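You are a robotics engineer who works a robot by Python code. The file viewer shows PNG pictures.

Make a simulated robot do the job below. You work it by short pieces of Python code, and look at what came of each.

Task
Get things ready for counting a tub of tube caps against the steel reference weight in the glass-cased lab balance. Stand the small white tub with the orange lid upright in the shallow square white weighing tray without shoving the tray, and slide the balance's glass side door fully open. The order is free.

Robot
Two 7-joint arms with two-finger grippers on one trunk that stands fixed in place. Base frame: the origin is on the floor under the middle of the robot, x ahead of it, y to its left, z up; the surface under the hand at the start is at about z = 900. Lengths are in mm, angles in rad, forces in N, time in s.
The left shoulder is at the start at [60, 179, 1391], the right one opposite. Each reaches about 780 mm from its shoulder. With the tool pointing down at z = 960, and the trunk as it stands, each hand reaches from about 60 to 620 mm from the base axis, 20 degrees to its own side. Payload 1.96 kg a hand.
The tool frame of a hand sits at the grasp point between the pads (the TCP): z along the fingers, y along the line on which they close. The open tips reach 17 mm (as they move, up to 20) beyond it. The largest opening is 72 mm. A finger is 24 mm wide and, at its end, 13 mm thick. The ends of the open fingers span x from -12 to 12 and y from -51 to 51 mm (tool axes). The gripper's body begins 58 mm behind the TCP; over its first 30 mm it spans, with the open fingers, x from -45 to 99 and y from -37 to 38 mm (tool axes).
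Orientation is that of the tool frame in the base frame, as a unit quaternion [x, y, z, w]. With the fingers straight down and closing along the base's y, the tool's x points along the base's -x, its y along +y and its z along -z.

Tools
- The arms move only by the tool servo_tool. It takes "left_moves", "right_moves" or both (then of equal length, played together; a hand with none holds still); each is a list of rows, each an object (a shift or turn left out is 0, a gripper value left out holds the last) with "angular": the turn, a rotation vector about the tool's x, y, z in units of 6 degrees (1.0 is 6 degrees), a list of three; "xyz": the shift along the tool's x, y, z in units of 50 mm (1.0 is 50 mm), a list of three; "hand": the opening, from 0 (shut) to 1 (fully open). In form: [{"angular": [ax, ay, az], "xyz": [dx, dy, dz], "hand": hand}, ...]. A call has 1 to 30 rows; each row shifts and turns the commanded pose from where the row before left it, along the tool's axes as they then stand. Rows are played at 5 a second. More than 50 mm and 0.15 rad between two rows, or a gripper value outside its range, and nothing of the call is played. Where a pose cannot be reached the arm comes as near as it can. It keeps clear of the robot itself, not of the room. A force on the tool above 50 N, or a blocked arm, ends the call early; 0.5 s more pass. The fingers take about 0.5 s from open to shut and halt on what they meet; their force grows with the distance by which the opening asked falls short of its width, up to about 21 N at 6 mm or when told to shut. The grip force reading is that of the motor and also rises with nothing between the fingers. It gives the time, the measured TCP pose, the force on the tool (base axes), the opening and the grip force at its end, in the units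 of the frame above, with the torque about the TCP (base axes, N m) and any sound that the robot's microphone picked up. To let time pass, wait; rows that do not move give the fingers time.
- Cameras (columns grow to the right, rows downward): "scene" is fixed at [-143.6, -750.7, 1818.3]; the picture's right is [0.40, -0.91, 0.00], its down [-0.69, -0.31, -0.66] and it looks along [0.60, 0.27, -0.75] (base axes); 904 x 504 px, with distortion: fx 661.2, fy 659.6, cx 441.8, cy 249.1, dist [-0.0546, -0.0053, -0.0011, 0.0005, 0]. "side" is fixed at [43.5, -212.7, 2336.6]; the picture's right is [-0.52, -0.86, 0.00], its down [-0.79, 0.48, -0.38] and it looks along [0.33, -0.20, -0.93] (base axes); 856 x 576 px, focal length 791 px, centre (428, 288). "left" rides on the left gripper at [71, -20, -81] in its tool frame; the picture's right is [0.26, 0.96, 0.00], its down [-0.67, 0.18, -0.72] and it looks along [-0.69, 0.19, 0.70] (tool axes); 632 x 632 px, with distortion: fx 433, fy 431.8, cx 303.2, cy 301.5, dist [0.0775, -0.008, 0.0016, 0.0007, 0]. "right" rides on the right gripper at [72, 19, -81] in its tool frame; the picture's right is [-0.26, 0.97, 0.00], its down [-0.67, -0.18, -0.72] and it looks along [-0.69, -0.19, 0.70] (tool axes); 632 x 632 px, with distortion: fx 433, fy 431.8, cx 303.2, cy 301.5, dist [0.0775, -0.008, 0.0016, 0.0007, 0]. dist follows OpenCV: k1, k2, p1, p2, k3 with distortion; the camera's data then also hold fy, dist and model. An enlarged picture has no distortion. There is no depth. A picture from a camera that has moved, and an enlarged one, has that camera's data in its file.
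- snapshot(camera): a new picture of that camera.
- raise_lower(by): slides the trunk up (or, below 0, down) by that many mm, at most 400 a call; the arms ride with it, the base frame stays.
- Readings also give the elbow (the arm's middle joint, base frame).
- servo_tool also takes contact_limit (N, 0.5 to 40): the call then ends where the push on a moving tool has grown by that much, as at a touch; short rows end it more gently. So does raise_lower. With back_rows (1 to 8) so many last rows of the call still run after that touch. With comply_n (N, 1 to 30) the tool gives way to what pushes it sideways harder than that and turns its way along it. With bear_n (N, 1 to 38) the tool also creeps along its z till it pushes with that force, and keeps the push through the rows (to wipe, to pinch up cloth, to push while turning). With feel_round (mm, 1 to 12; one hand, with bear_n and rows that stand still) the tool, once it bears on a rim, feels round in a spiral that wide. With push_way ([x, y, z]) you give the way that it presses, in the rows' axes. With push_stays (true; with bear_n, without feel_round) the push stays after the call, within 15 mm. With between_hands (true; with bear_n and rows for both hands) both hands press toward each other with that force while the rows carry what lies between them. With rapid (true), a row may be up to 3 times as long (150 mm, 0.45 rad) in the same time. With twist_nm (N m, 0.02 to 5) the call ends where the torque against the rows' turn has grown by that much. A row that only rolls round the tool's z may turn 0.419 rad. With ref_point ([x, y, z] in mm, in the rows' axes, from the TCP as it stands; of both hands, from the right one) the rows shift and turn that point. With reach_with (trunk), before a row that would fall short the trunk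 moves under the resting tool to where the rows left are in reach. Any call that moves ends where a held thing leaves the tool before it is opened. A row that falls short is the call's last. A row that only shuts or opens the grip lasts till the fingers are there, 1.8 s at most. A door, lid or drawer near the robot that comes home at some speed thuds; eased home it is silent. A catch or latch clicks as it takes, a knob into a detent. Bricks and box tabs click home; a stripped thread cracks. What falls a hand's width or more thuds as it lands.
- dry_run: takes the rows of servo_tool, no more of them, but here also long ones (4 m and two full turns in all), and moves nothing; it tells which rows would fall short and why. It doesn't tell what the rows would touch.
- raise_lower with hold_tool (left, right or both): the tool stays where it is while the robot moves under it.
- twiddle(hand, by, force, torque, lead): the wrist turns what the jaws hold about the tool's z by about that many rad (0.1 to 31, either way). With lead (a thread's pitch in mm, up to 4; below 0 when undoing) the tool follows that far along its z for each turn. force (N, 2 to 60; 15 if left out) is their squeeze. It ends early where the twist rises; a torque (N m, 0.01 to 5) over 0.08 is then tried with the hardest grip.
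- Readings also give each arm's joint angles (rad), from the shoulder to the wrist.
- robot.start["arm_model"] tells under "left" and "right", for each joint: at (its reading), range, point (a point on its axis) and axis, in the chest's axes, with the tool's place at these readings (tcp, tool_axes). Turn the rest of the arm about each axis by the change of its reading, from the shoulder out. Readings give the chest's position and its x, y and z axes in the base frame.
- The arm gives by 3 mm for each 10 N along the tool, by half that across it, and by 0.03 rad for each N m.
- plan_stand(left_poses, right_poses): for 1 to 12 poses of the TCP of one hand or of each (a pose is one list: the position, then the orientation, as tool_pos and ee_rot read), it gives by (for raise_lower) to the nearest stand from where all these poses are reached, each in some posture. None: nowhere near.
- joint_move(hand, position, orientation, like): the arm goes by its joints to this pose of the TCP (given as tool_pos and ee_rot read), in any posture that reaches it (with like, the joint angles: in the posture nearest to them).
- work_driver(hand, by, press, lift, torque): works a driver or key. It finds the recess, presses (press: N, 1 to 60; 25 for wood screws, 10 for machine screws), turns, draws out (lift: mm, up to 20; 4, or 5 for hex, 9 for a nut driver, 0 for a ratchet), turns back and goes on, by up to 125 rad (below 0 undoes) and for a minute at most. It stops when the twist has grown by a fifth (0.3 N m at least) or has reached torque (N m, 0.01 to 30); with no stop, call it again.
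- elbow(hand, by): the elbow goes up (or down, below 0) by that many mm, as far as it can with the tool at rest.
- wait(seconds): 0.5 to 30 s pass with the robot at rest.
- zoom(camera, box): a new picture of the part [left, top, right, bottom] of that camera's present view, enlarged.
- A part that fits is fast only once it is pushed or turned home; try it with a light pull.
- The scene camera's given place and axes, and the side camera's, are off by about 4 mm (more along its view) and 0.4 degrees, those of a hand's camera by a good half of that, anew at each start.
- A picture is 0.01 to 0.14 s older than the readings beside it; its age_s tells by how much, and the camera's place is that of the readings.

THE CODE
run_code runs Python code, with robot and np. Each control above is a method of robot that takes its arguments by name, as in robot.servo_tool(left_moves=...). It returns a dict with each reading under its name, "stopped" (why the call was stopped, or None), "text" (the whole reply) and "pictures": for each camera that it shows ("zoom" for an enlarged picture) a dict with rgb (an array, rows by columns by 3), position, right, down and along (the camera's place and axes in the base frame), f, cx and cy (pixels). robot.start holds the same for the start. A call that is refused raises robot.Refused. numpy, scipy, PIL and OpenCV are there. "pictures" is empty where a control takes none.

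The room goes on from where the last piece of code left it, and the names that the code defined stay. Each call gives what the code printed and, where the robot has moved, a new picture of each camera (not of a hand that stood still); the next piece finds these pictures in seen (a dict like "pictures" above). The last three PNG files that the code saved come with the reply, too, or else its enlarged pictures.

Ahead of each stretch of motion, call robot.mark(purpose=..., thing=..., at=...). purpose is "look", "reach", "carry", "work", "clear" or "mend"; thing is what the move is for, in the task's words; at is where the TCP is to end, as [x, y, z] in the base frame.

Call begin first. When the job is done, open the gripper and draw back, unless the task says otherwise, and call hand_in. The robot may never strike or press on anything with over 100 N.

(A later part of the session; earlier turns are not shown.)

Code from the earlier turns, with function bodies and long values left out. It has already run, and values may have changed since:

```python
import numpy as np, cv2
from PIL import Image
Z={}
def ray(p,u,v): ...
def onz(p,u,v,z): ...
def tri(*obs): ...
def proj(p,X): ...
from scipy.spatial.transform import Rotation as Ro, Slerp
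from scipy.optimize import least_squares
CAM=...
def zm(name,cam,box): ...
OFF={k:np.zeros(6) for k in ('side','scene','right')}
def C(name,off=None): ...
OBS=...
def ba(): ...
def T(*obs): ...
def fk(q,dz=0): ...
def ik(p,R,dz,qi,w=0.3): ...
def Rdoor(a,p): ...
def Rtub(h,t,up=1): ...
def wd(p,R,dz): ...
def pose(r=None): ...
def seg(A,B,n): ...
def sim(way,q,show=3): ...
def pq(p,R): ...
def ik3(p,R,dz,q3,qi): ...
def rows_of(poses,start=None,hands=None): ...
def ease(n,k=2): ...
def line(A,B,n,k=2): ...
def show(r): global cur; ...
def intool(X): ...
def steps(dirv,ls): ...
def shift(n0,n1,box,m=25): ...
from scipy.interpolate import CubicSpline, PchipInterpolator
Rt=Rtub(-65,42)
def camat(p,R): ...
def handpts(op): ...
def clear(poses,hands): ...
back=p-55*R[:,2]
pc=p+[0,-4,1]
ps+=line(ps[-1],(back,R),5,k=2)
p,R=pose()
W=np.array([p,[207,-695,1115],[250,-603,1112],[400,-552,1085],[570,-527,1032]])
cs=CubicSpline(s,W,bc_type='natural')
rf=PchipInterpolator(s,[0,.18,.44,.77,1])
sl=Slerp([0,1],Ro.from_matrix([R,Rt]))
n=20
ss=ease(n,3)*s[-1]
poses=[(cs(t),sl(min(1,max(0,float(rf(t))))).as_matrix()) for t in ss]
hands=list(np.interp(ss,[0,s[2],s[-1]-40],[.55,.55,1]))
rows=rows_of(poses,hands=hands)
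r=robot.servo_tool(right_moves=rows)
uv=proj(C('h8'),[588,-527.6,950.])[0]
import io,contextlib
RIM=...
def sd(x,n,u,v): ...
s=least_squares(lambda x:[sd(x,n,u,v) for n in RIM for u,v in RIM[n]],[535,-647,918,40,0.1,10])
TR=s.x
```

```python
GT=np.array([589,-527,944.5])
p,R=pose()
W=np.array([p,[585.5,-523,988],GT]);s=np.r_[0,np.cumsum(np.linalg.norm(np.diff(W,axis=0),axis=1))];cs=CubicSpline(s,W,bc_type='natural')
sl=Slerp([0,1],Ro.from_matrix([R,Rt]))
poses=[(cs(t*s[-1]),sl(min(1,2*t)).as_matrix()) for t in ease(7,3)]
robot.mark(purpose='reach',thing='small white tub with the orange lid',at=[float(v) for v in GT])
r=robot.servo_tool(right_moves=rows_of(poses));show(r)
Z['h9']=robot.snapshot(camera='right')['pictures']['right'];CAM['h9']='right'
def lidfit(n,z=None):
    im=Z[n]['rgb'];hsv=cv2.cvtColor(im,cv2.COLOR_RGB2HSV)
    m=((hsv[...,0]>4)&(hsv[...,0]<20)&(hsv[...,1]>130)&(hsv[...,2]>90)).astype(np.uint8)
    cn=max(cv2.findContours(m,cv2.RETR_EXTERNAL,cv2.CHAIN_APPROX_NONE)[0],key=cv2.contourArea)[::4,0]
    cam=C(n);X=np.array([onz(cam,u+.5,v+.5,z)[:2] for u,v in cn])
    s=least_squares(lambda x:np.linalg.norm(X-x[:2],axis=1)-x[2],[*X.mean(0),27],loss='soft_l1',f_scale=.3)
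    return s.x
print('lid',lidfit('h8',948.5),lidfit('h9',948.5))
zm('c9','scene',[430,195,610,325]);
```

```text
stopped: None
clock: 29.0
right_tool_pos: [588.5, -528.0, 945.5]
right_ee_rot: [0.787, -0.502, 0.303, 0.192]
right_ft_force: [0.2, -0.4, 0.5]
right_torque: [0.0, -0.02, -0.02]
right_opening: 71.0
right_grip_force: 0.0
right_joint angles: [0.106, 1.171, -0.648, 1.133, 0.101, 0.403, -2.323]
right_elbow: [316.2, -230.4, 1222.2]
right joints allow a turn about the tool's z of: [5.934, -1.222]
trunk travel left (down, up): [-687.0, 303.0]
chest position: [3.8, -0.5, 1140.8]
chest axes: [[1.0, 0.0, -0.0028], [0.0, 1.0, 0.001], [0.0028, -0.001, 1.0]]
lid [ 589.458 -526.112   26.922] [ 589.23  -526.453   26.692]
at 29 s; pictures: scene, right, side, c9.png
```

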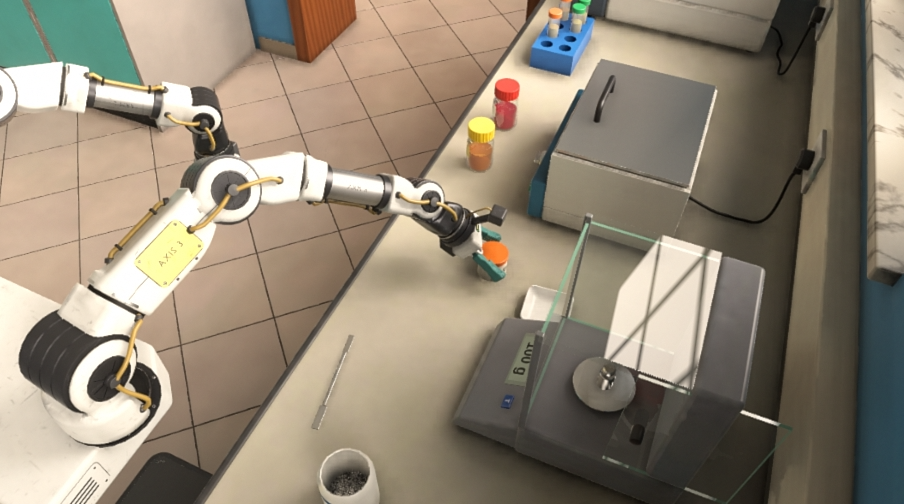

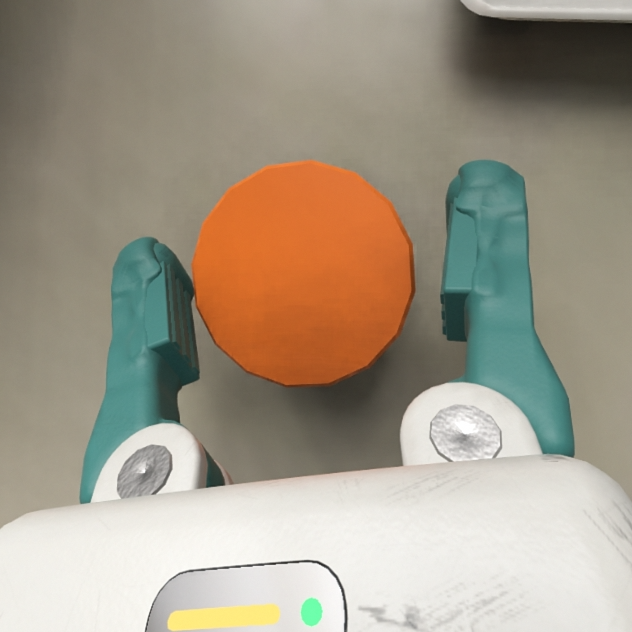

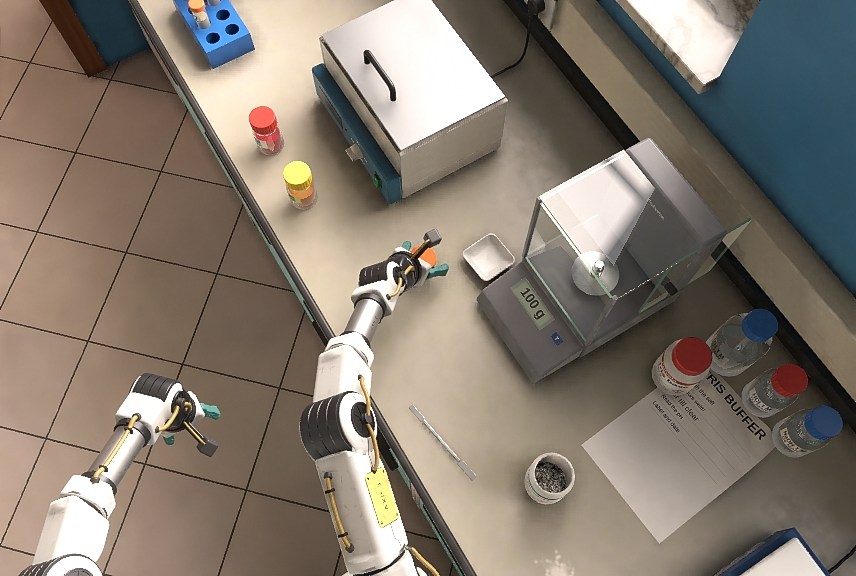

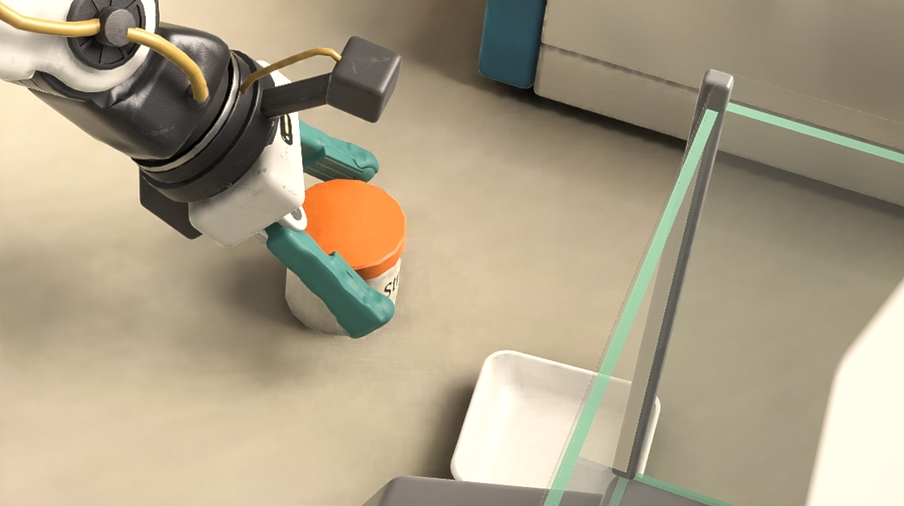

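```python
p,R=pose()
t=p+[0.6,1.0,-1.0]
r=robot.servo_tool(right_moves=rows_of([(t,R)]*3,hands=[.85,.64,.64]));show(r)
Z['h10']=robot.snapshot(camera='right')['pictures']['right'];CAM['h10']='right'
pG,RG=pose()
print('lid',lidfit('h10',948.5))
zm('c10','scene',[430,195,610,325]);
```

```text
stopped: None
clock: 29.9
right_tool_pos: [589.7, -525.7, 944.7]
right_ee_rot: [0.788, -0.5, 0.303, 0.19]
right_ft_force: [0.3, 0.1, 1.4]
right_mean force: [0.38, -0.98, 1.24]
right_torque: [-0.01, 0.02, -0.01]
right_opening: 56.8
right_grip_force: 19.2
right_joint angles: [0.103, 1.175, -0.649, 1.131, 0.101, 0.407, -2.32]
right_elbow: [315.1, -224.5, 1221.5]
right joints allow a turn about the tool's z of: [5.76, -1.222]
trunk travel left (down, up): [-687.0, 303.0]
chest position: [3.7, -0.5, 1140.8]
chest axes: [[1.0, 0.0, -0.0027], [0.0, 1.0, 0.0009], [0.0027, -0.0009, 1.0]]
lid [ 589.17  -526.233   26.788]
at 30 s; pictures: scene, right, side, c10.png
```

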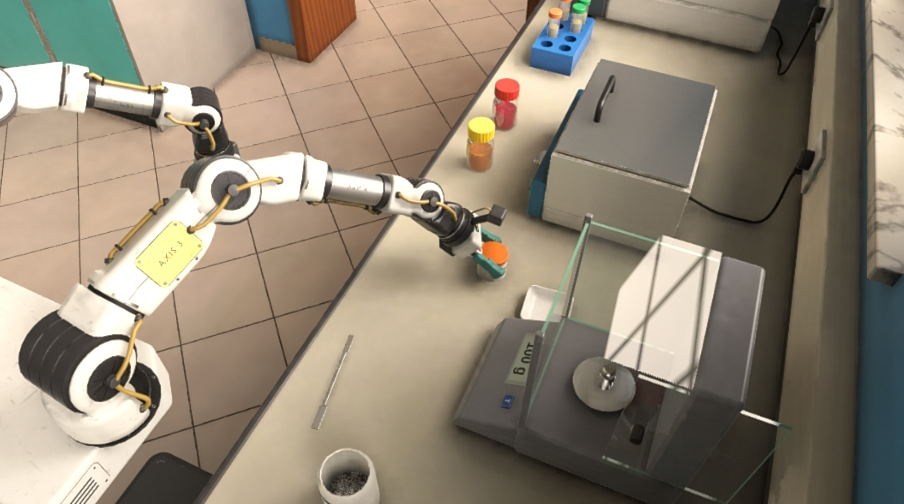

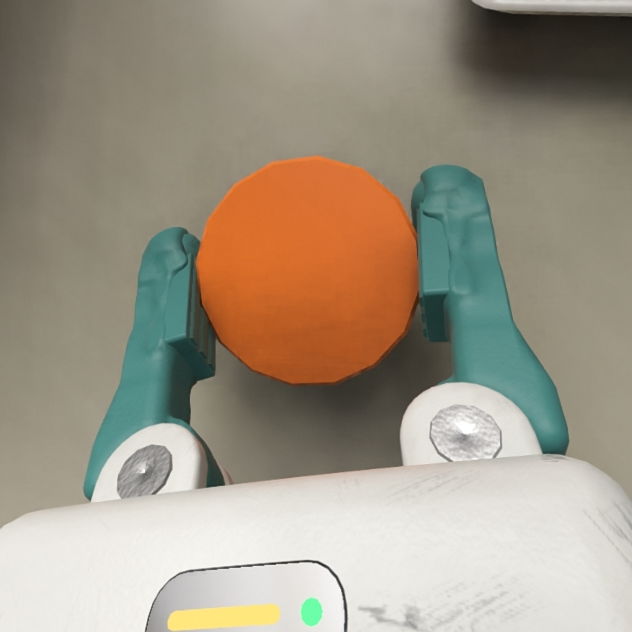

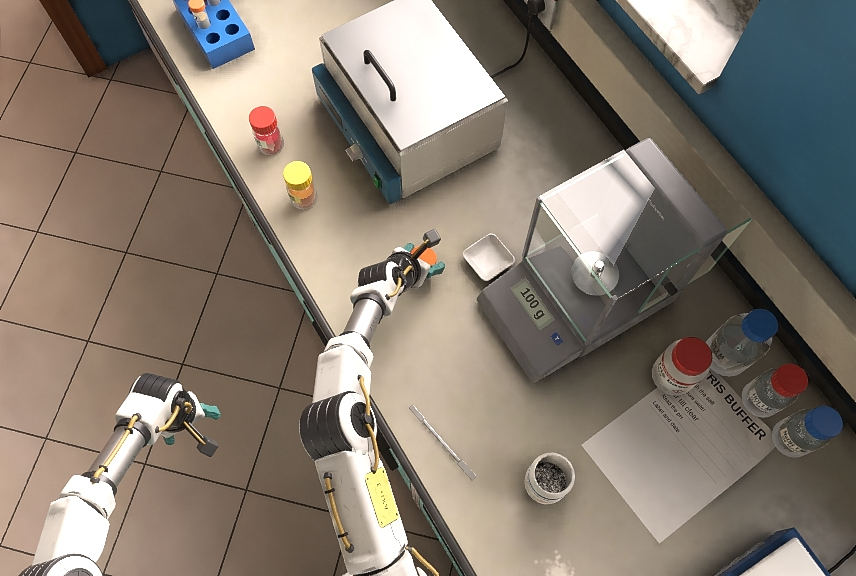

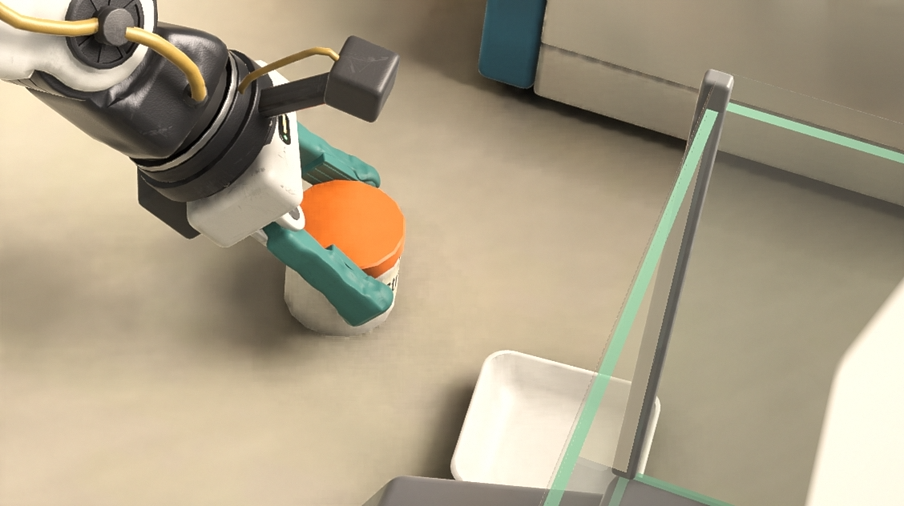

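```python
p,R=pose()
offs=lidfit('h10',948.5)[:2]-pG[:2]
PT_=np.array([TR[0]-offs[0],TR[1]-offs[1],pG[2]+1.2]);print(PT_)
W=np.array([p,p+[-1,-4,26],p+[-17,-48,47],PT_+[5,14,42],PT_+[0,0,26]])
s=np.r_[0,np.cumsum(np.linalg.norm(np.diff(W,axis=0),axis=1))];cs=CubicSpline(s,W,bc_type='natural')
poses=[(cs(t*s[-1]),R) for t in ease(13,3)]
print([x[0].round().tolist() for x in poses])
print({k:min(v) for k,v in clear(poses,[.8]*13).items()})
rows=rows_of(poses)
dr=robot.dry_run(right_moves=rows+rows_of([(PT_-[0,0,3],R)],start=poses[-1]));print(dr['text'])
assert 'every row is in reach' in dr['text']
robot.mark(purpose='carry',thing='small white tub with the orange lid',at=[float(v) for v in PT_])
r=robot.servo_tool(right_moves=rows);show(r)
Z['h11']=robot.snapshot(camera='right')['pictures']['right'];CAM['h11']='right'
def overlay(n,extra=[]):
    im=Z[n]['rgb'].copy();x=TR;pts=[]
    for k in range(4):
        cc=(x[3]-x[5])*np.sqrt(2)*np.array([np.cos(np.pi/4+k*np.pi/2+x[4]),np.sin(np.pi/4+k*np.pi/2+x[4])])
        for t in np.linspace(0,np.pi/2,6): pts.append([*(x[:2]+cc+x[5]*np.array([np.cos(t+k*np.pi/2+x[4]),np.sin(t+k*np.pi/2+x[4])])),x[2]])
    for u,v in proj(C(n),pts+extra): cv2.circle(im,(int(round(u)),int(round(v))),1,(0,0,255),-1)
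    Image.fromarray(im).save(n+'.png')
zm('h11a','right',[150,90,510,450]);overlay('h11a')
zm('s11','side',[430,200,570,294]);overlay('s11')
zm('c11','scene',[460,225,640,335]);overlay('c11')
p,R=pose();print('lid',lidfit('h11',948.5+p[2]-pG[2]),np.degrees(Ro.from_matrix(R@RG.T).as_rotvec()))
```

```text
[ 537.087 -645.879  945.9  ]
[[590.0, -526.0, 949.0], [590.0, -526.0, 958.0], [589.0, -529.0, 969.0], [586.0, -539.0, 980.0], [581.0, -553.0, 987.0], [574.0, -570.0, 991.0], [566.0, -587.0, 994.0], [558.0, -603.0, 996.0], [550.0, -617.0, 995.0], [543.0, -630.0, 989.0], [540.0, -638.0, 982.0], [538.0, -643.0, 975.0], [537.0, -646.0, 972.0]]
{'case': 19, 'front': 4, 'tris': 310, 'bot': 381, 'pot': 318, 'tub': 9}
every row is in reach
stopped: None
clock: 32.9
right_tool_pos: [536.7, -645.7, 970.7]
right_ee_rot: [0.788, -0.5, 0.303, 0.19]
right_ft_force: [-0.7, -0.1, -0.5]
right_torque: [0.07, -0.03, -0.02]
right_opening: 56.8
right_grip_force: 19.3
right_joint angles: [0.464, 1.157, -0.49, 0.965, 0.14, 0.422, -2.642]
right_elbow: [285.0, -305.9, 1220.6]
right joints allow a turn about the tool's z of: [6.109, -0.873]
trunk travel left (down, up): [-687.0, 303.0]
chest position: [3.2, -1.1, 1141.1]
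chest axes: [[1.0, 0.0, -0.0027], [0.0, 1.0, 0.0016], [0.0027, -0.0016, 1.0]]
lid [ 535.968 -646.678   26.773] [0. 0. 0.]
at 33 s; pictures: scene, right, side, h11a.png, s11.png, c11.png
```

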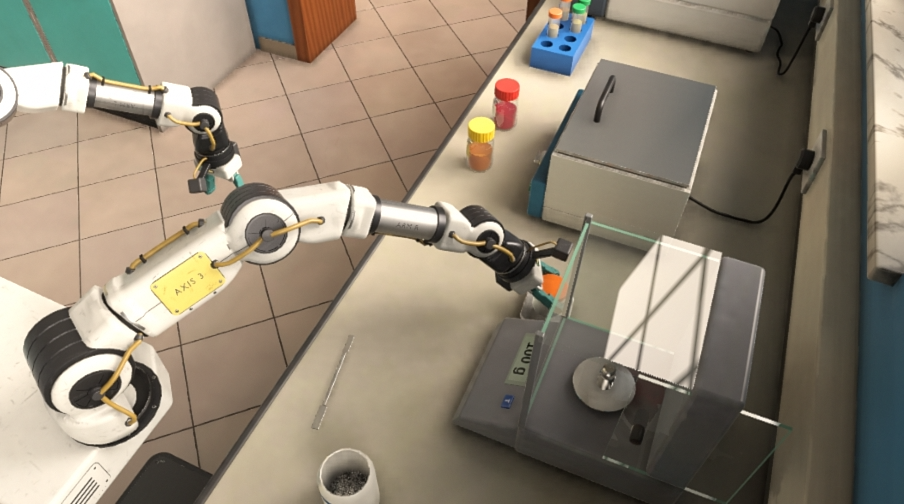

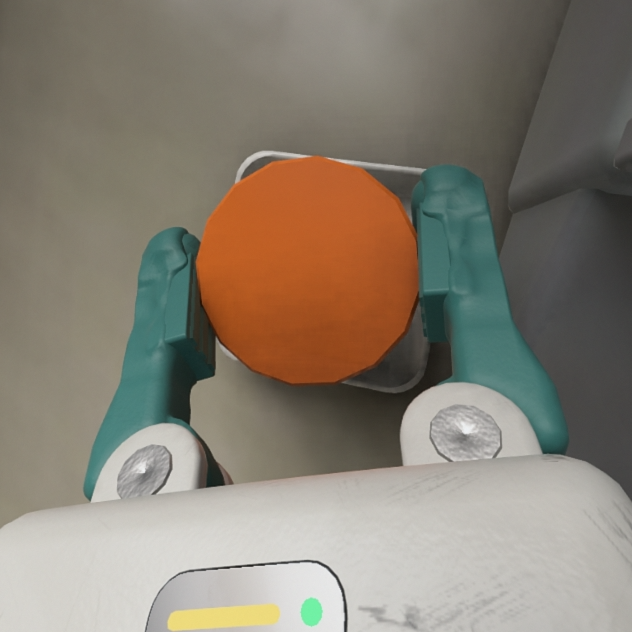

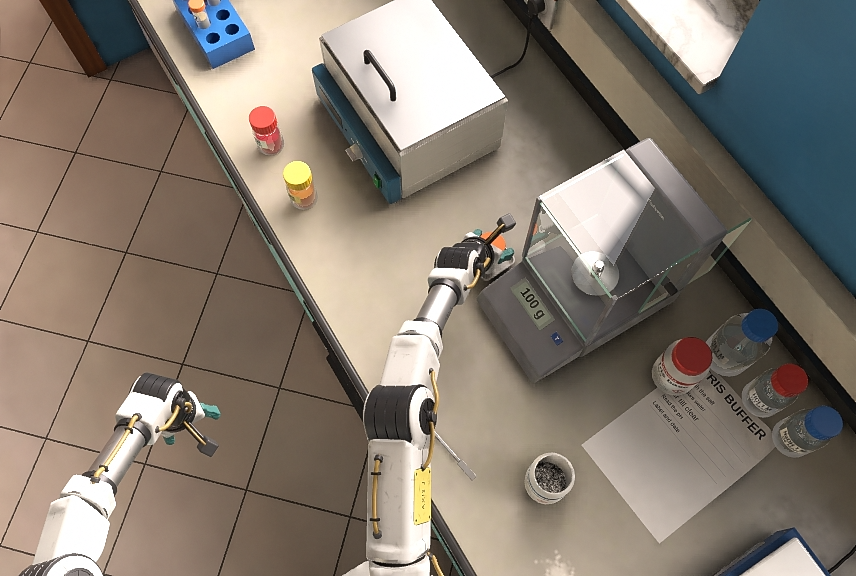

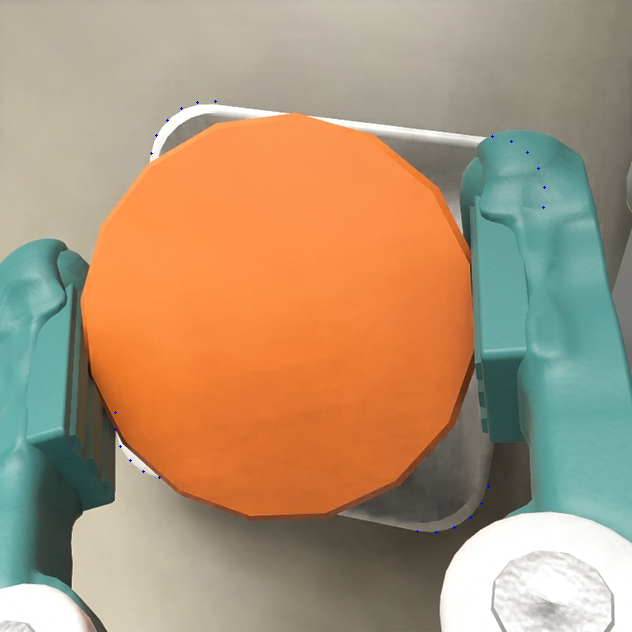

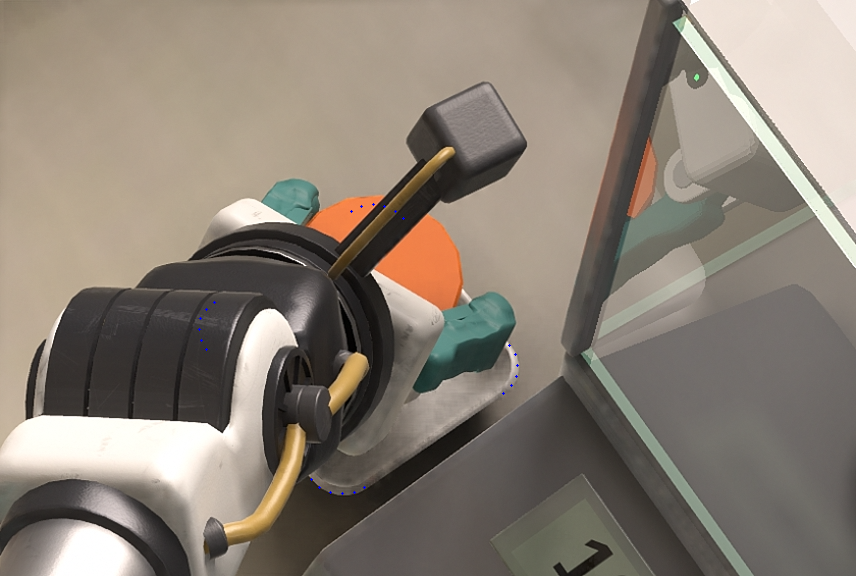

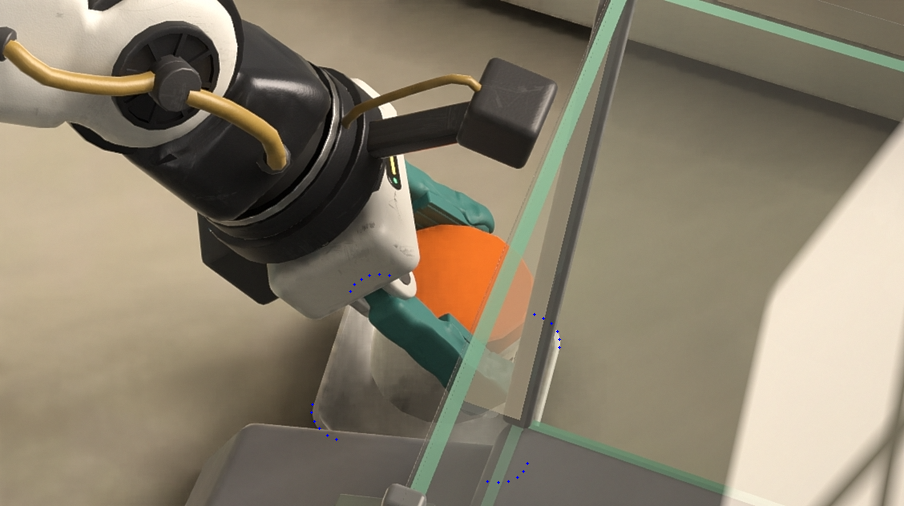

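```python
p,R=pose()
dz=np.cumsum([3,5,5,4,3,2,1.3,1,1,1,1,1])
poses=[(p+np.r_[np.array([.5,.4])*min(1,d/15),-d],R) for d in dz]
r=robot.servo_tool(right_moves=rows_of(poses),contact_limit=2.5);show(r)
Z['h12']=robot.snapshot(camera='right')['pictures']['right'];CAM['h12']='right'
zm('h12a','right',[130,70,530,470]);overlay('h12a')
zm('s12','side',[430,200,570,294]);overlay('s12')
zm('c12','scene',[460,225,640,335]);overlay('c12')
p,R=pose();print('lid',lidfit('h12',948.5+p[2]-pG[2]),np.degrees(Ro.from_matrix(R@RG.T).as_rotvec()))
```

```text
stopped: stopped in row 10 (right hand): the force on the tool changed by as much as was asked; the commanded pose now lies on the row's line, as far along as the tool got
clock: 35.5
right_tool_pos: [536.9, -646.6, 947.6]
right_ee_rot: [0.788, -0.5, 0.303, 0.19]
right_ft_force: [0.8, -0.1, 0.4]
right_torque: [-0.01, 0.03, -0.01]
right_opening: 56.8
right_grip_force: 19.0
right_joint angles: [0.468, 1.211, -0.489, 0.941, 0.134, 0.396, -2.616]
right_elbow: [288.5, -310.8, 1206.2]
right joints allow a turn about the tool's z of: [6.109, -0.873]
trunk travel left (down, up): [-687.0, 303.0]
chest position: [3.1, -0.8, 1141.1]
chest axes: [[1.0, 0.0, -0.0026], [0.0, 1.0, 0.0014], [0.0026, -0.0014, 1.0]]
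stopped in row 10 (right hand): the force on the tool changed by as much as was asked; the commanded pose now lies on the row's line, as far along as the tool got
lid [ 536.869 -647.678   26.937] [0. 0. 0.]
at 35 s; pictures: scene, right, side, h12a.png, s12.png, c12.png
```

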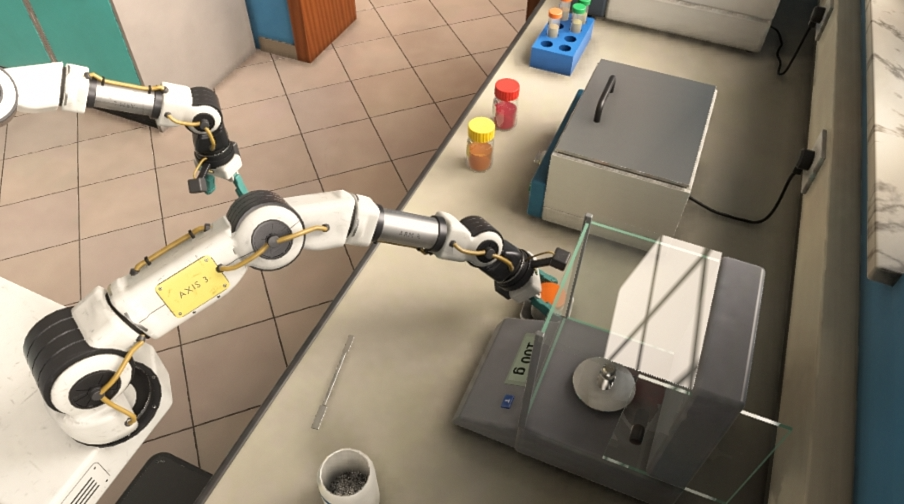

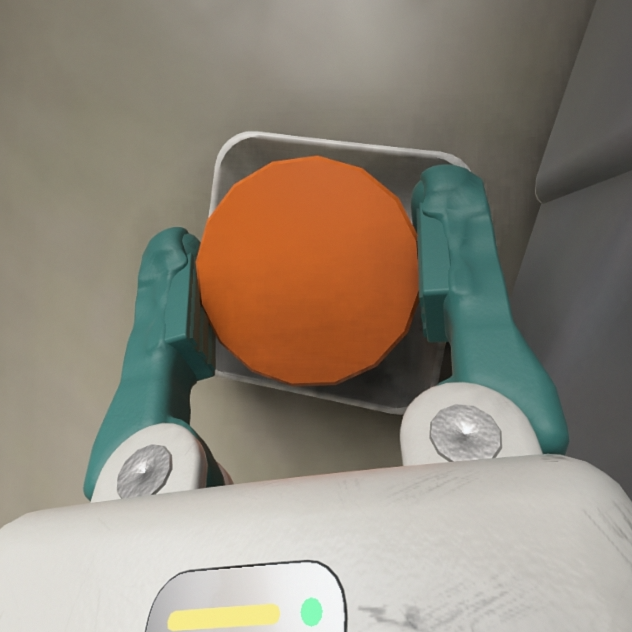

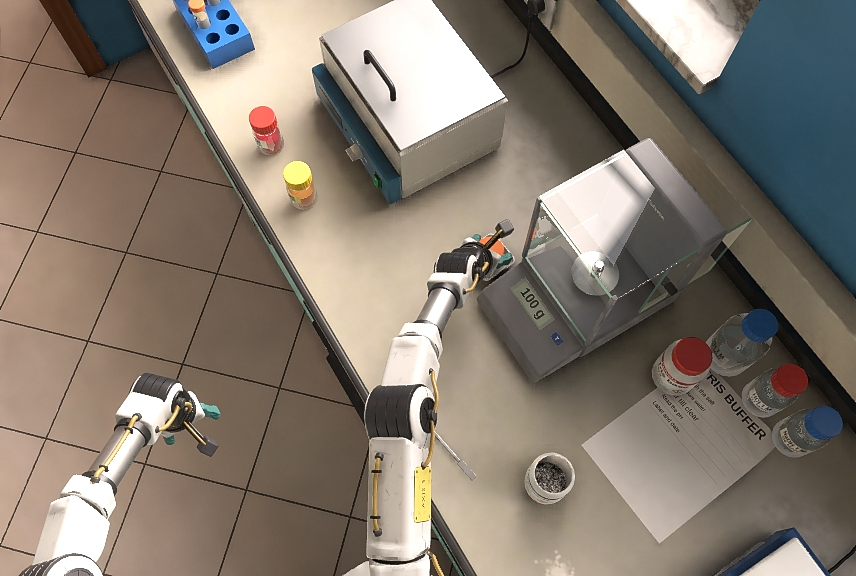

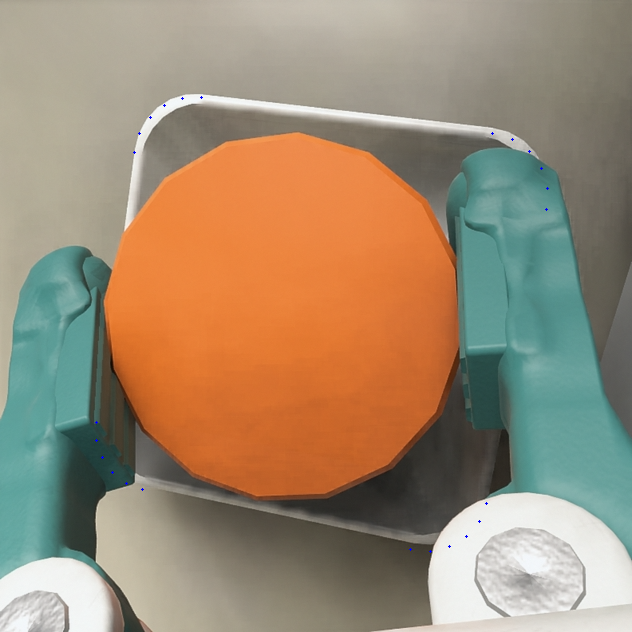

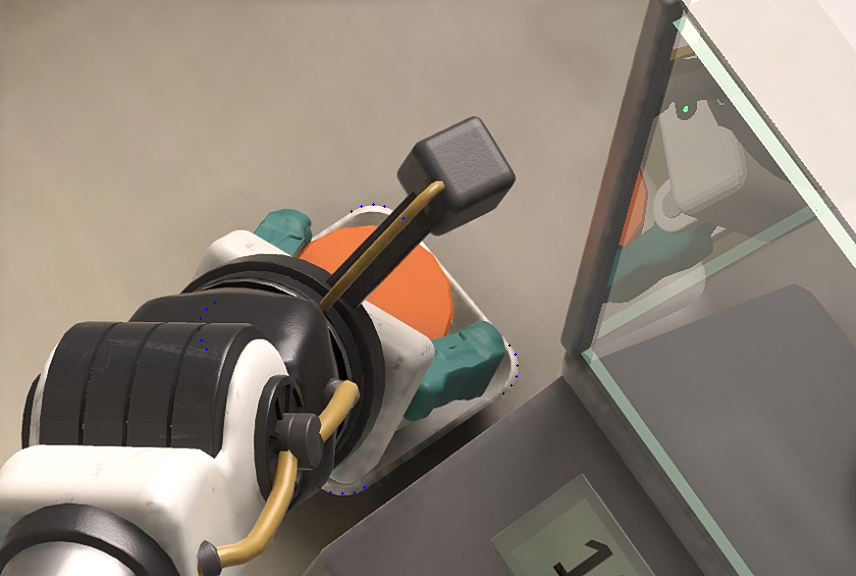

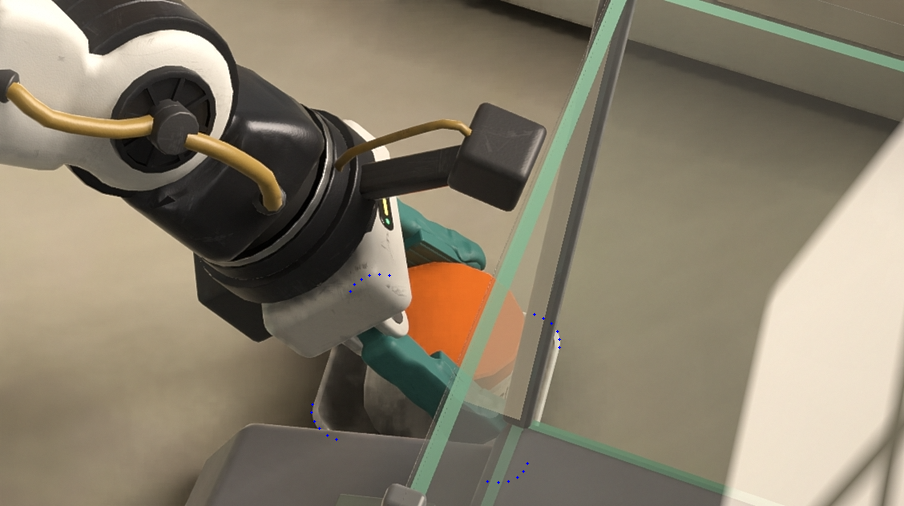

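```python
p,R=pose()
u=np.array([np.cos(np.radians(-65)),np.sin(np.radians(-65)),0])
end=p-125*u+[0,0,135]
robot.mark(purpose='clear',thing='small white tub with the orange lid',at=[float(v) for v in end])
W=np.array([p,p-22*u+[0,0,40],end]);s=np.r_[0,np.cumsum(np.linalg.norm(np.diff(W,axis=0),axis=1))];cs=CubicSpline(s,W,bc_type='natural')
poses=[(p,R)]*3+[(cs(t*s[-1]),R) for t in ease(11,4)]
print({k:min(v) for k,v in clear(poses,[.95]*14).items()})
r=robot.servo_tool(right_moves=rows_of(poses,hands=[.85,.95]+[.95]*12));show(r)
zm('aE','side',[390,210,530,304]);overlay('aE')
zm('dE','scene',[455,230,615,330]);overlay('dE')
Z['hE']=robot.snapshot(camera='right')['pictures']['right'];CAM['hE']='right'
zm('cE','scene',[620,360,820,504]);print('door corner px',shift('c4','cE',[668,222,712,275]))
```

```text
{'case': 13, 'front': 0, 'tris': 306, 'bot': 375, 'pot': 300, 'tub': 25}
stopped: None
clock: 39.3
right_tool_pos: [484.6, -531.7, 1082.8]
right_ee_rot: [0.789, -0.501, 0.301, 0.191]
right_ft_force: [0.7, -0.5, 0.5]
right_torque: [0.01, 0.0, 0.01]
right_opening: 68.5
right_grip_force: 0.1
right_joint angles: [0.031, 0.592, -0.709, 1.656, -0.045, 0.38, -2.499]
right_elbow: [230.4, -204.6, 1350.8]
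right joints allow a turn about the tool's z of: [6.283, -1.047]
trunk travel left (down, up): [-687.0, 303.0]
chest position: [2.8, -0.7, 1141.6]
chest axes: [[1.0, 0.0, -0.0023], [0.0, 1.0, 0.0009], [0.0023, -0.0009, 1.0]]
door corner px (2, 1, 0.97)
at 39 s; pictures: scene, right, side, aE.png, dE.png, cE.png
```

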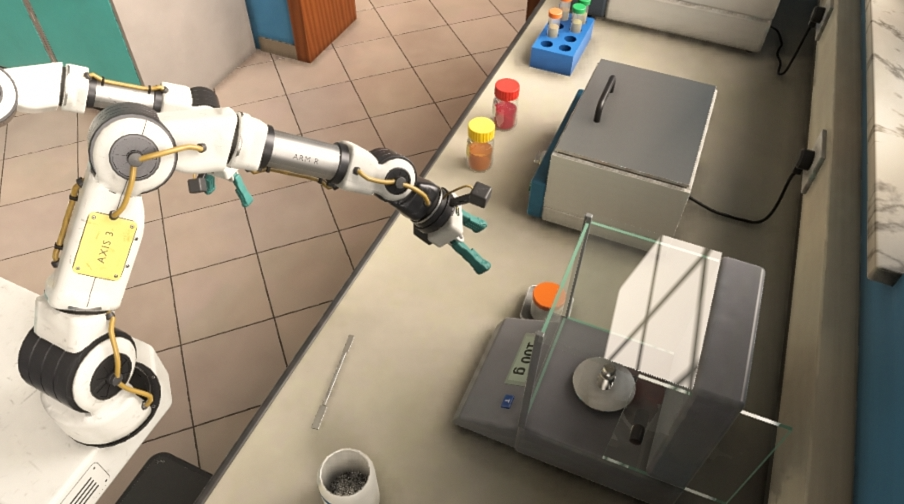

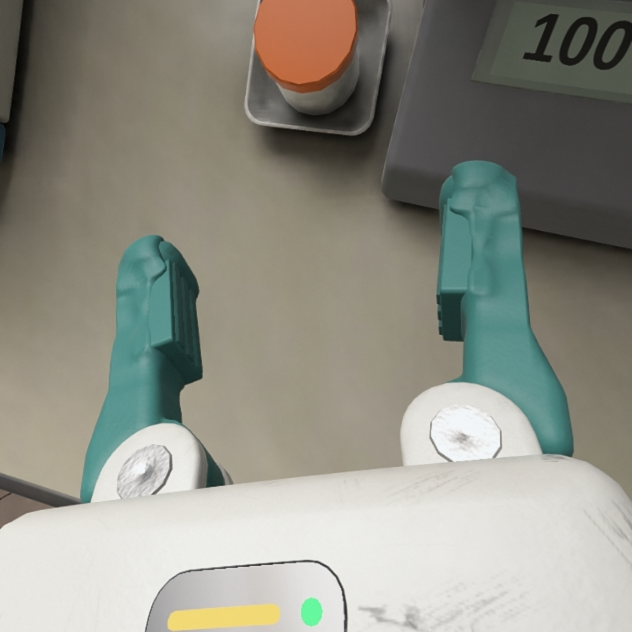

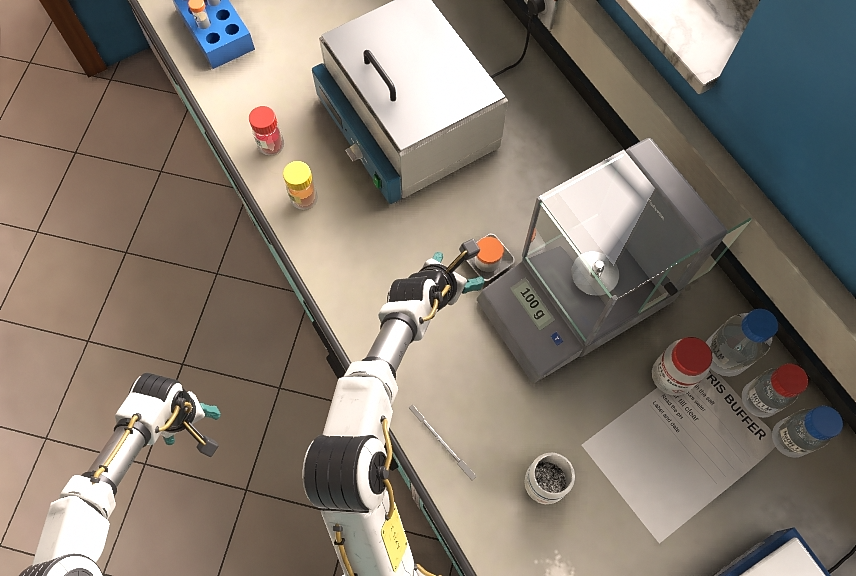

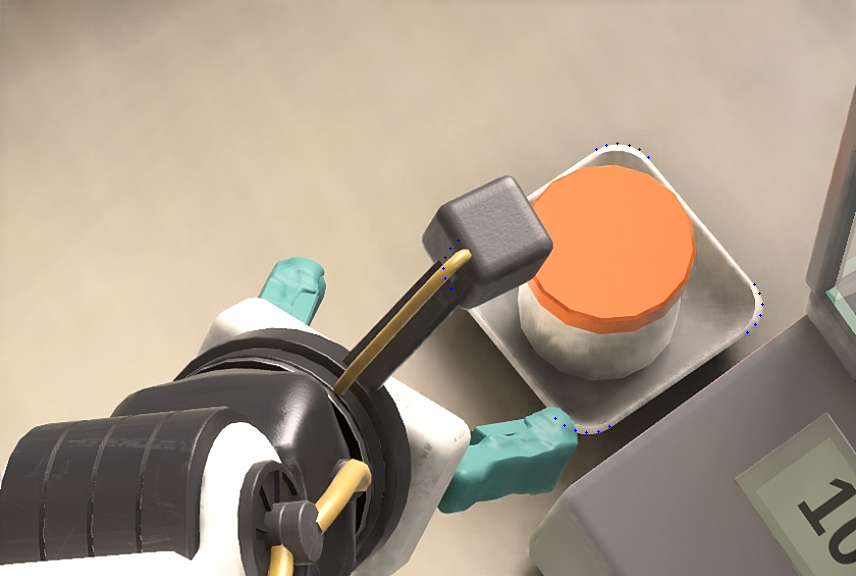

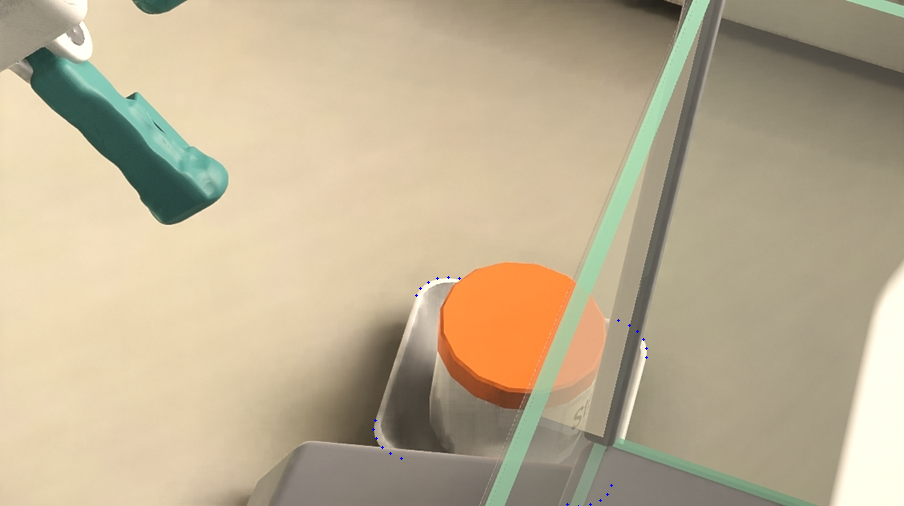

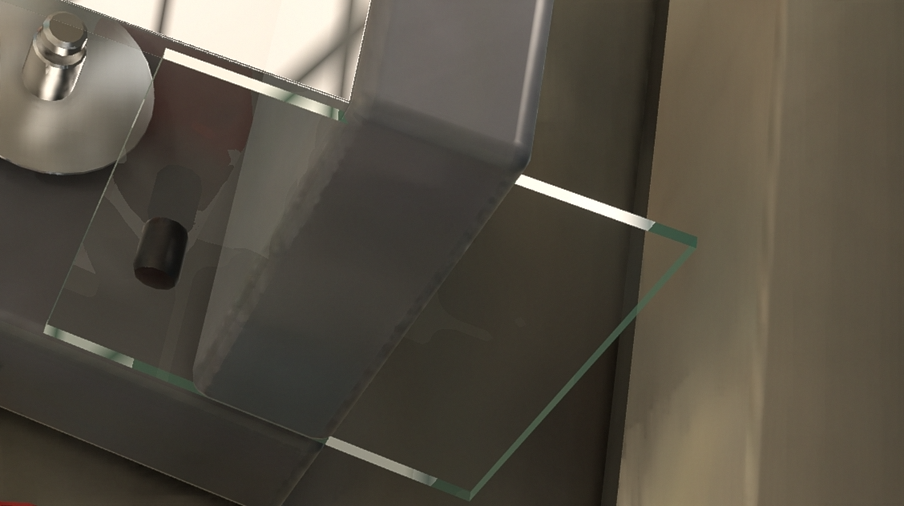

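```python
L=T(('aE',611,241),('dE',523,326));print('lid',L)
print('foot radii',[np.linalg.norm(onz(C(n),u,v,902)[:2]-L[0][:2]).round(1) for n,u,v in [('aE',597,379),('aE',545,360),('aE',652,357),('hE',318,115)]])
print('tray px',shift('a','aE',[735,275,770,335],10),shift('a','aE',[595,135,645,158],10))
X=onz(C('side0'),555,565,900);print(X,proj(C('right0'),X),proj(C('scene0'),X))
zm('pa','side',[480,440,680,576]);
```

```text
lid (array([ 535.9, -646.5,  953.9]), [0.2, 0.2])
foot radii [np.float64(24.7), np.float64(25.6), np.float64(23.6), np.float64(26.0)]
tray px (0, 1, 0.74) (-1, 0, 0.95)
[  -3.586 -435.062  900.   ] [[ 436.194 -230.254]] [[266.003 562.842]]
at 39 s; pictures: pa.png
```

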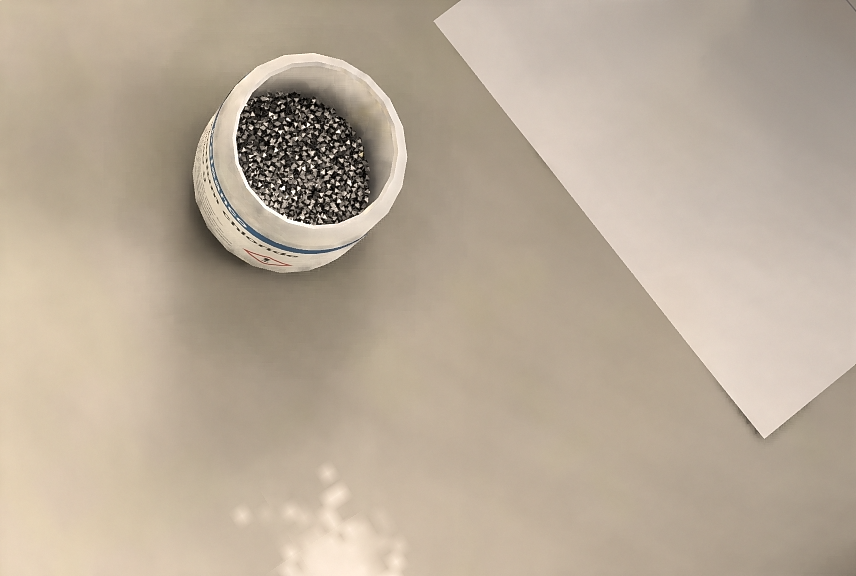

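Request:
hand_in()

```text
Handed in.
```

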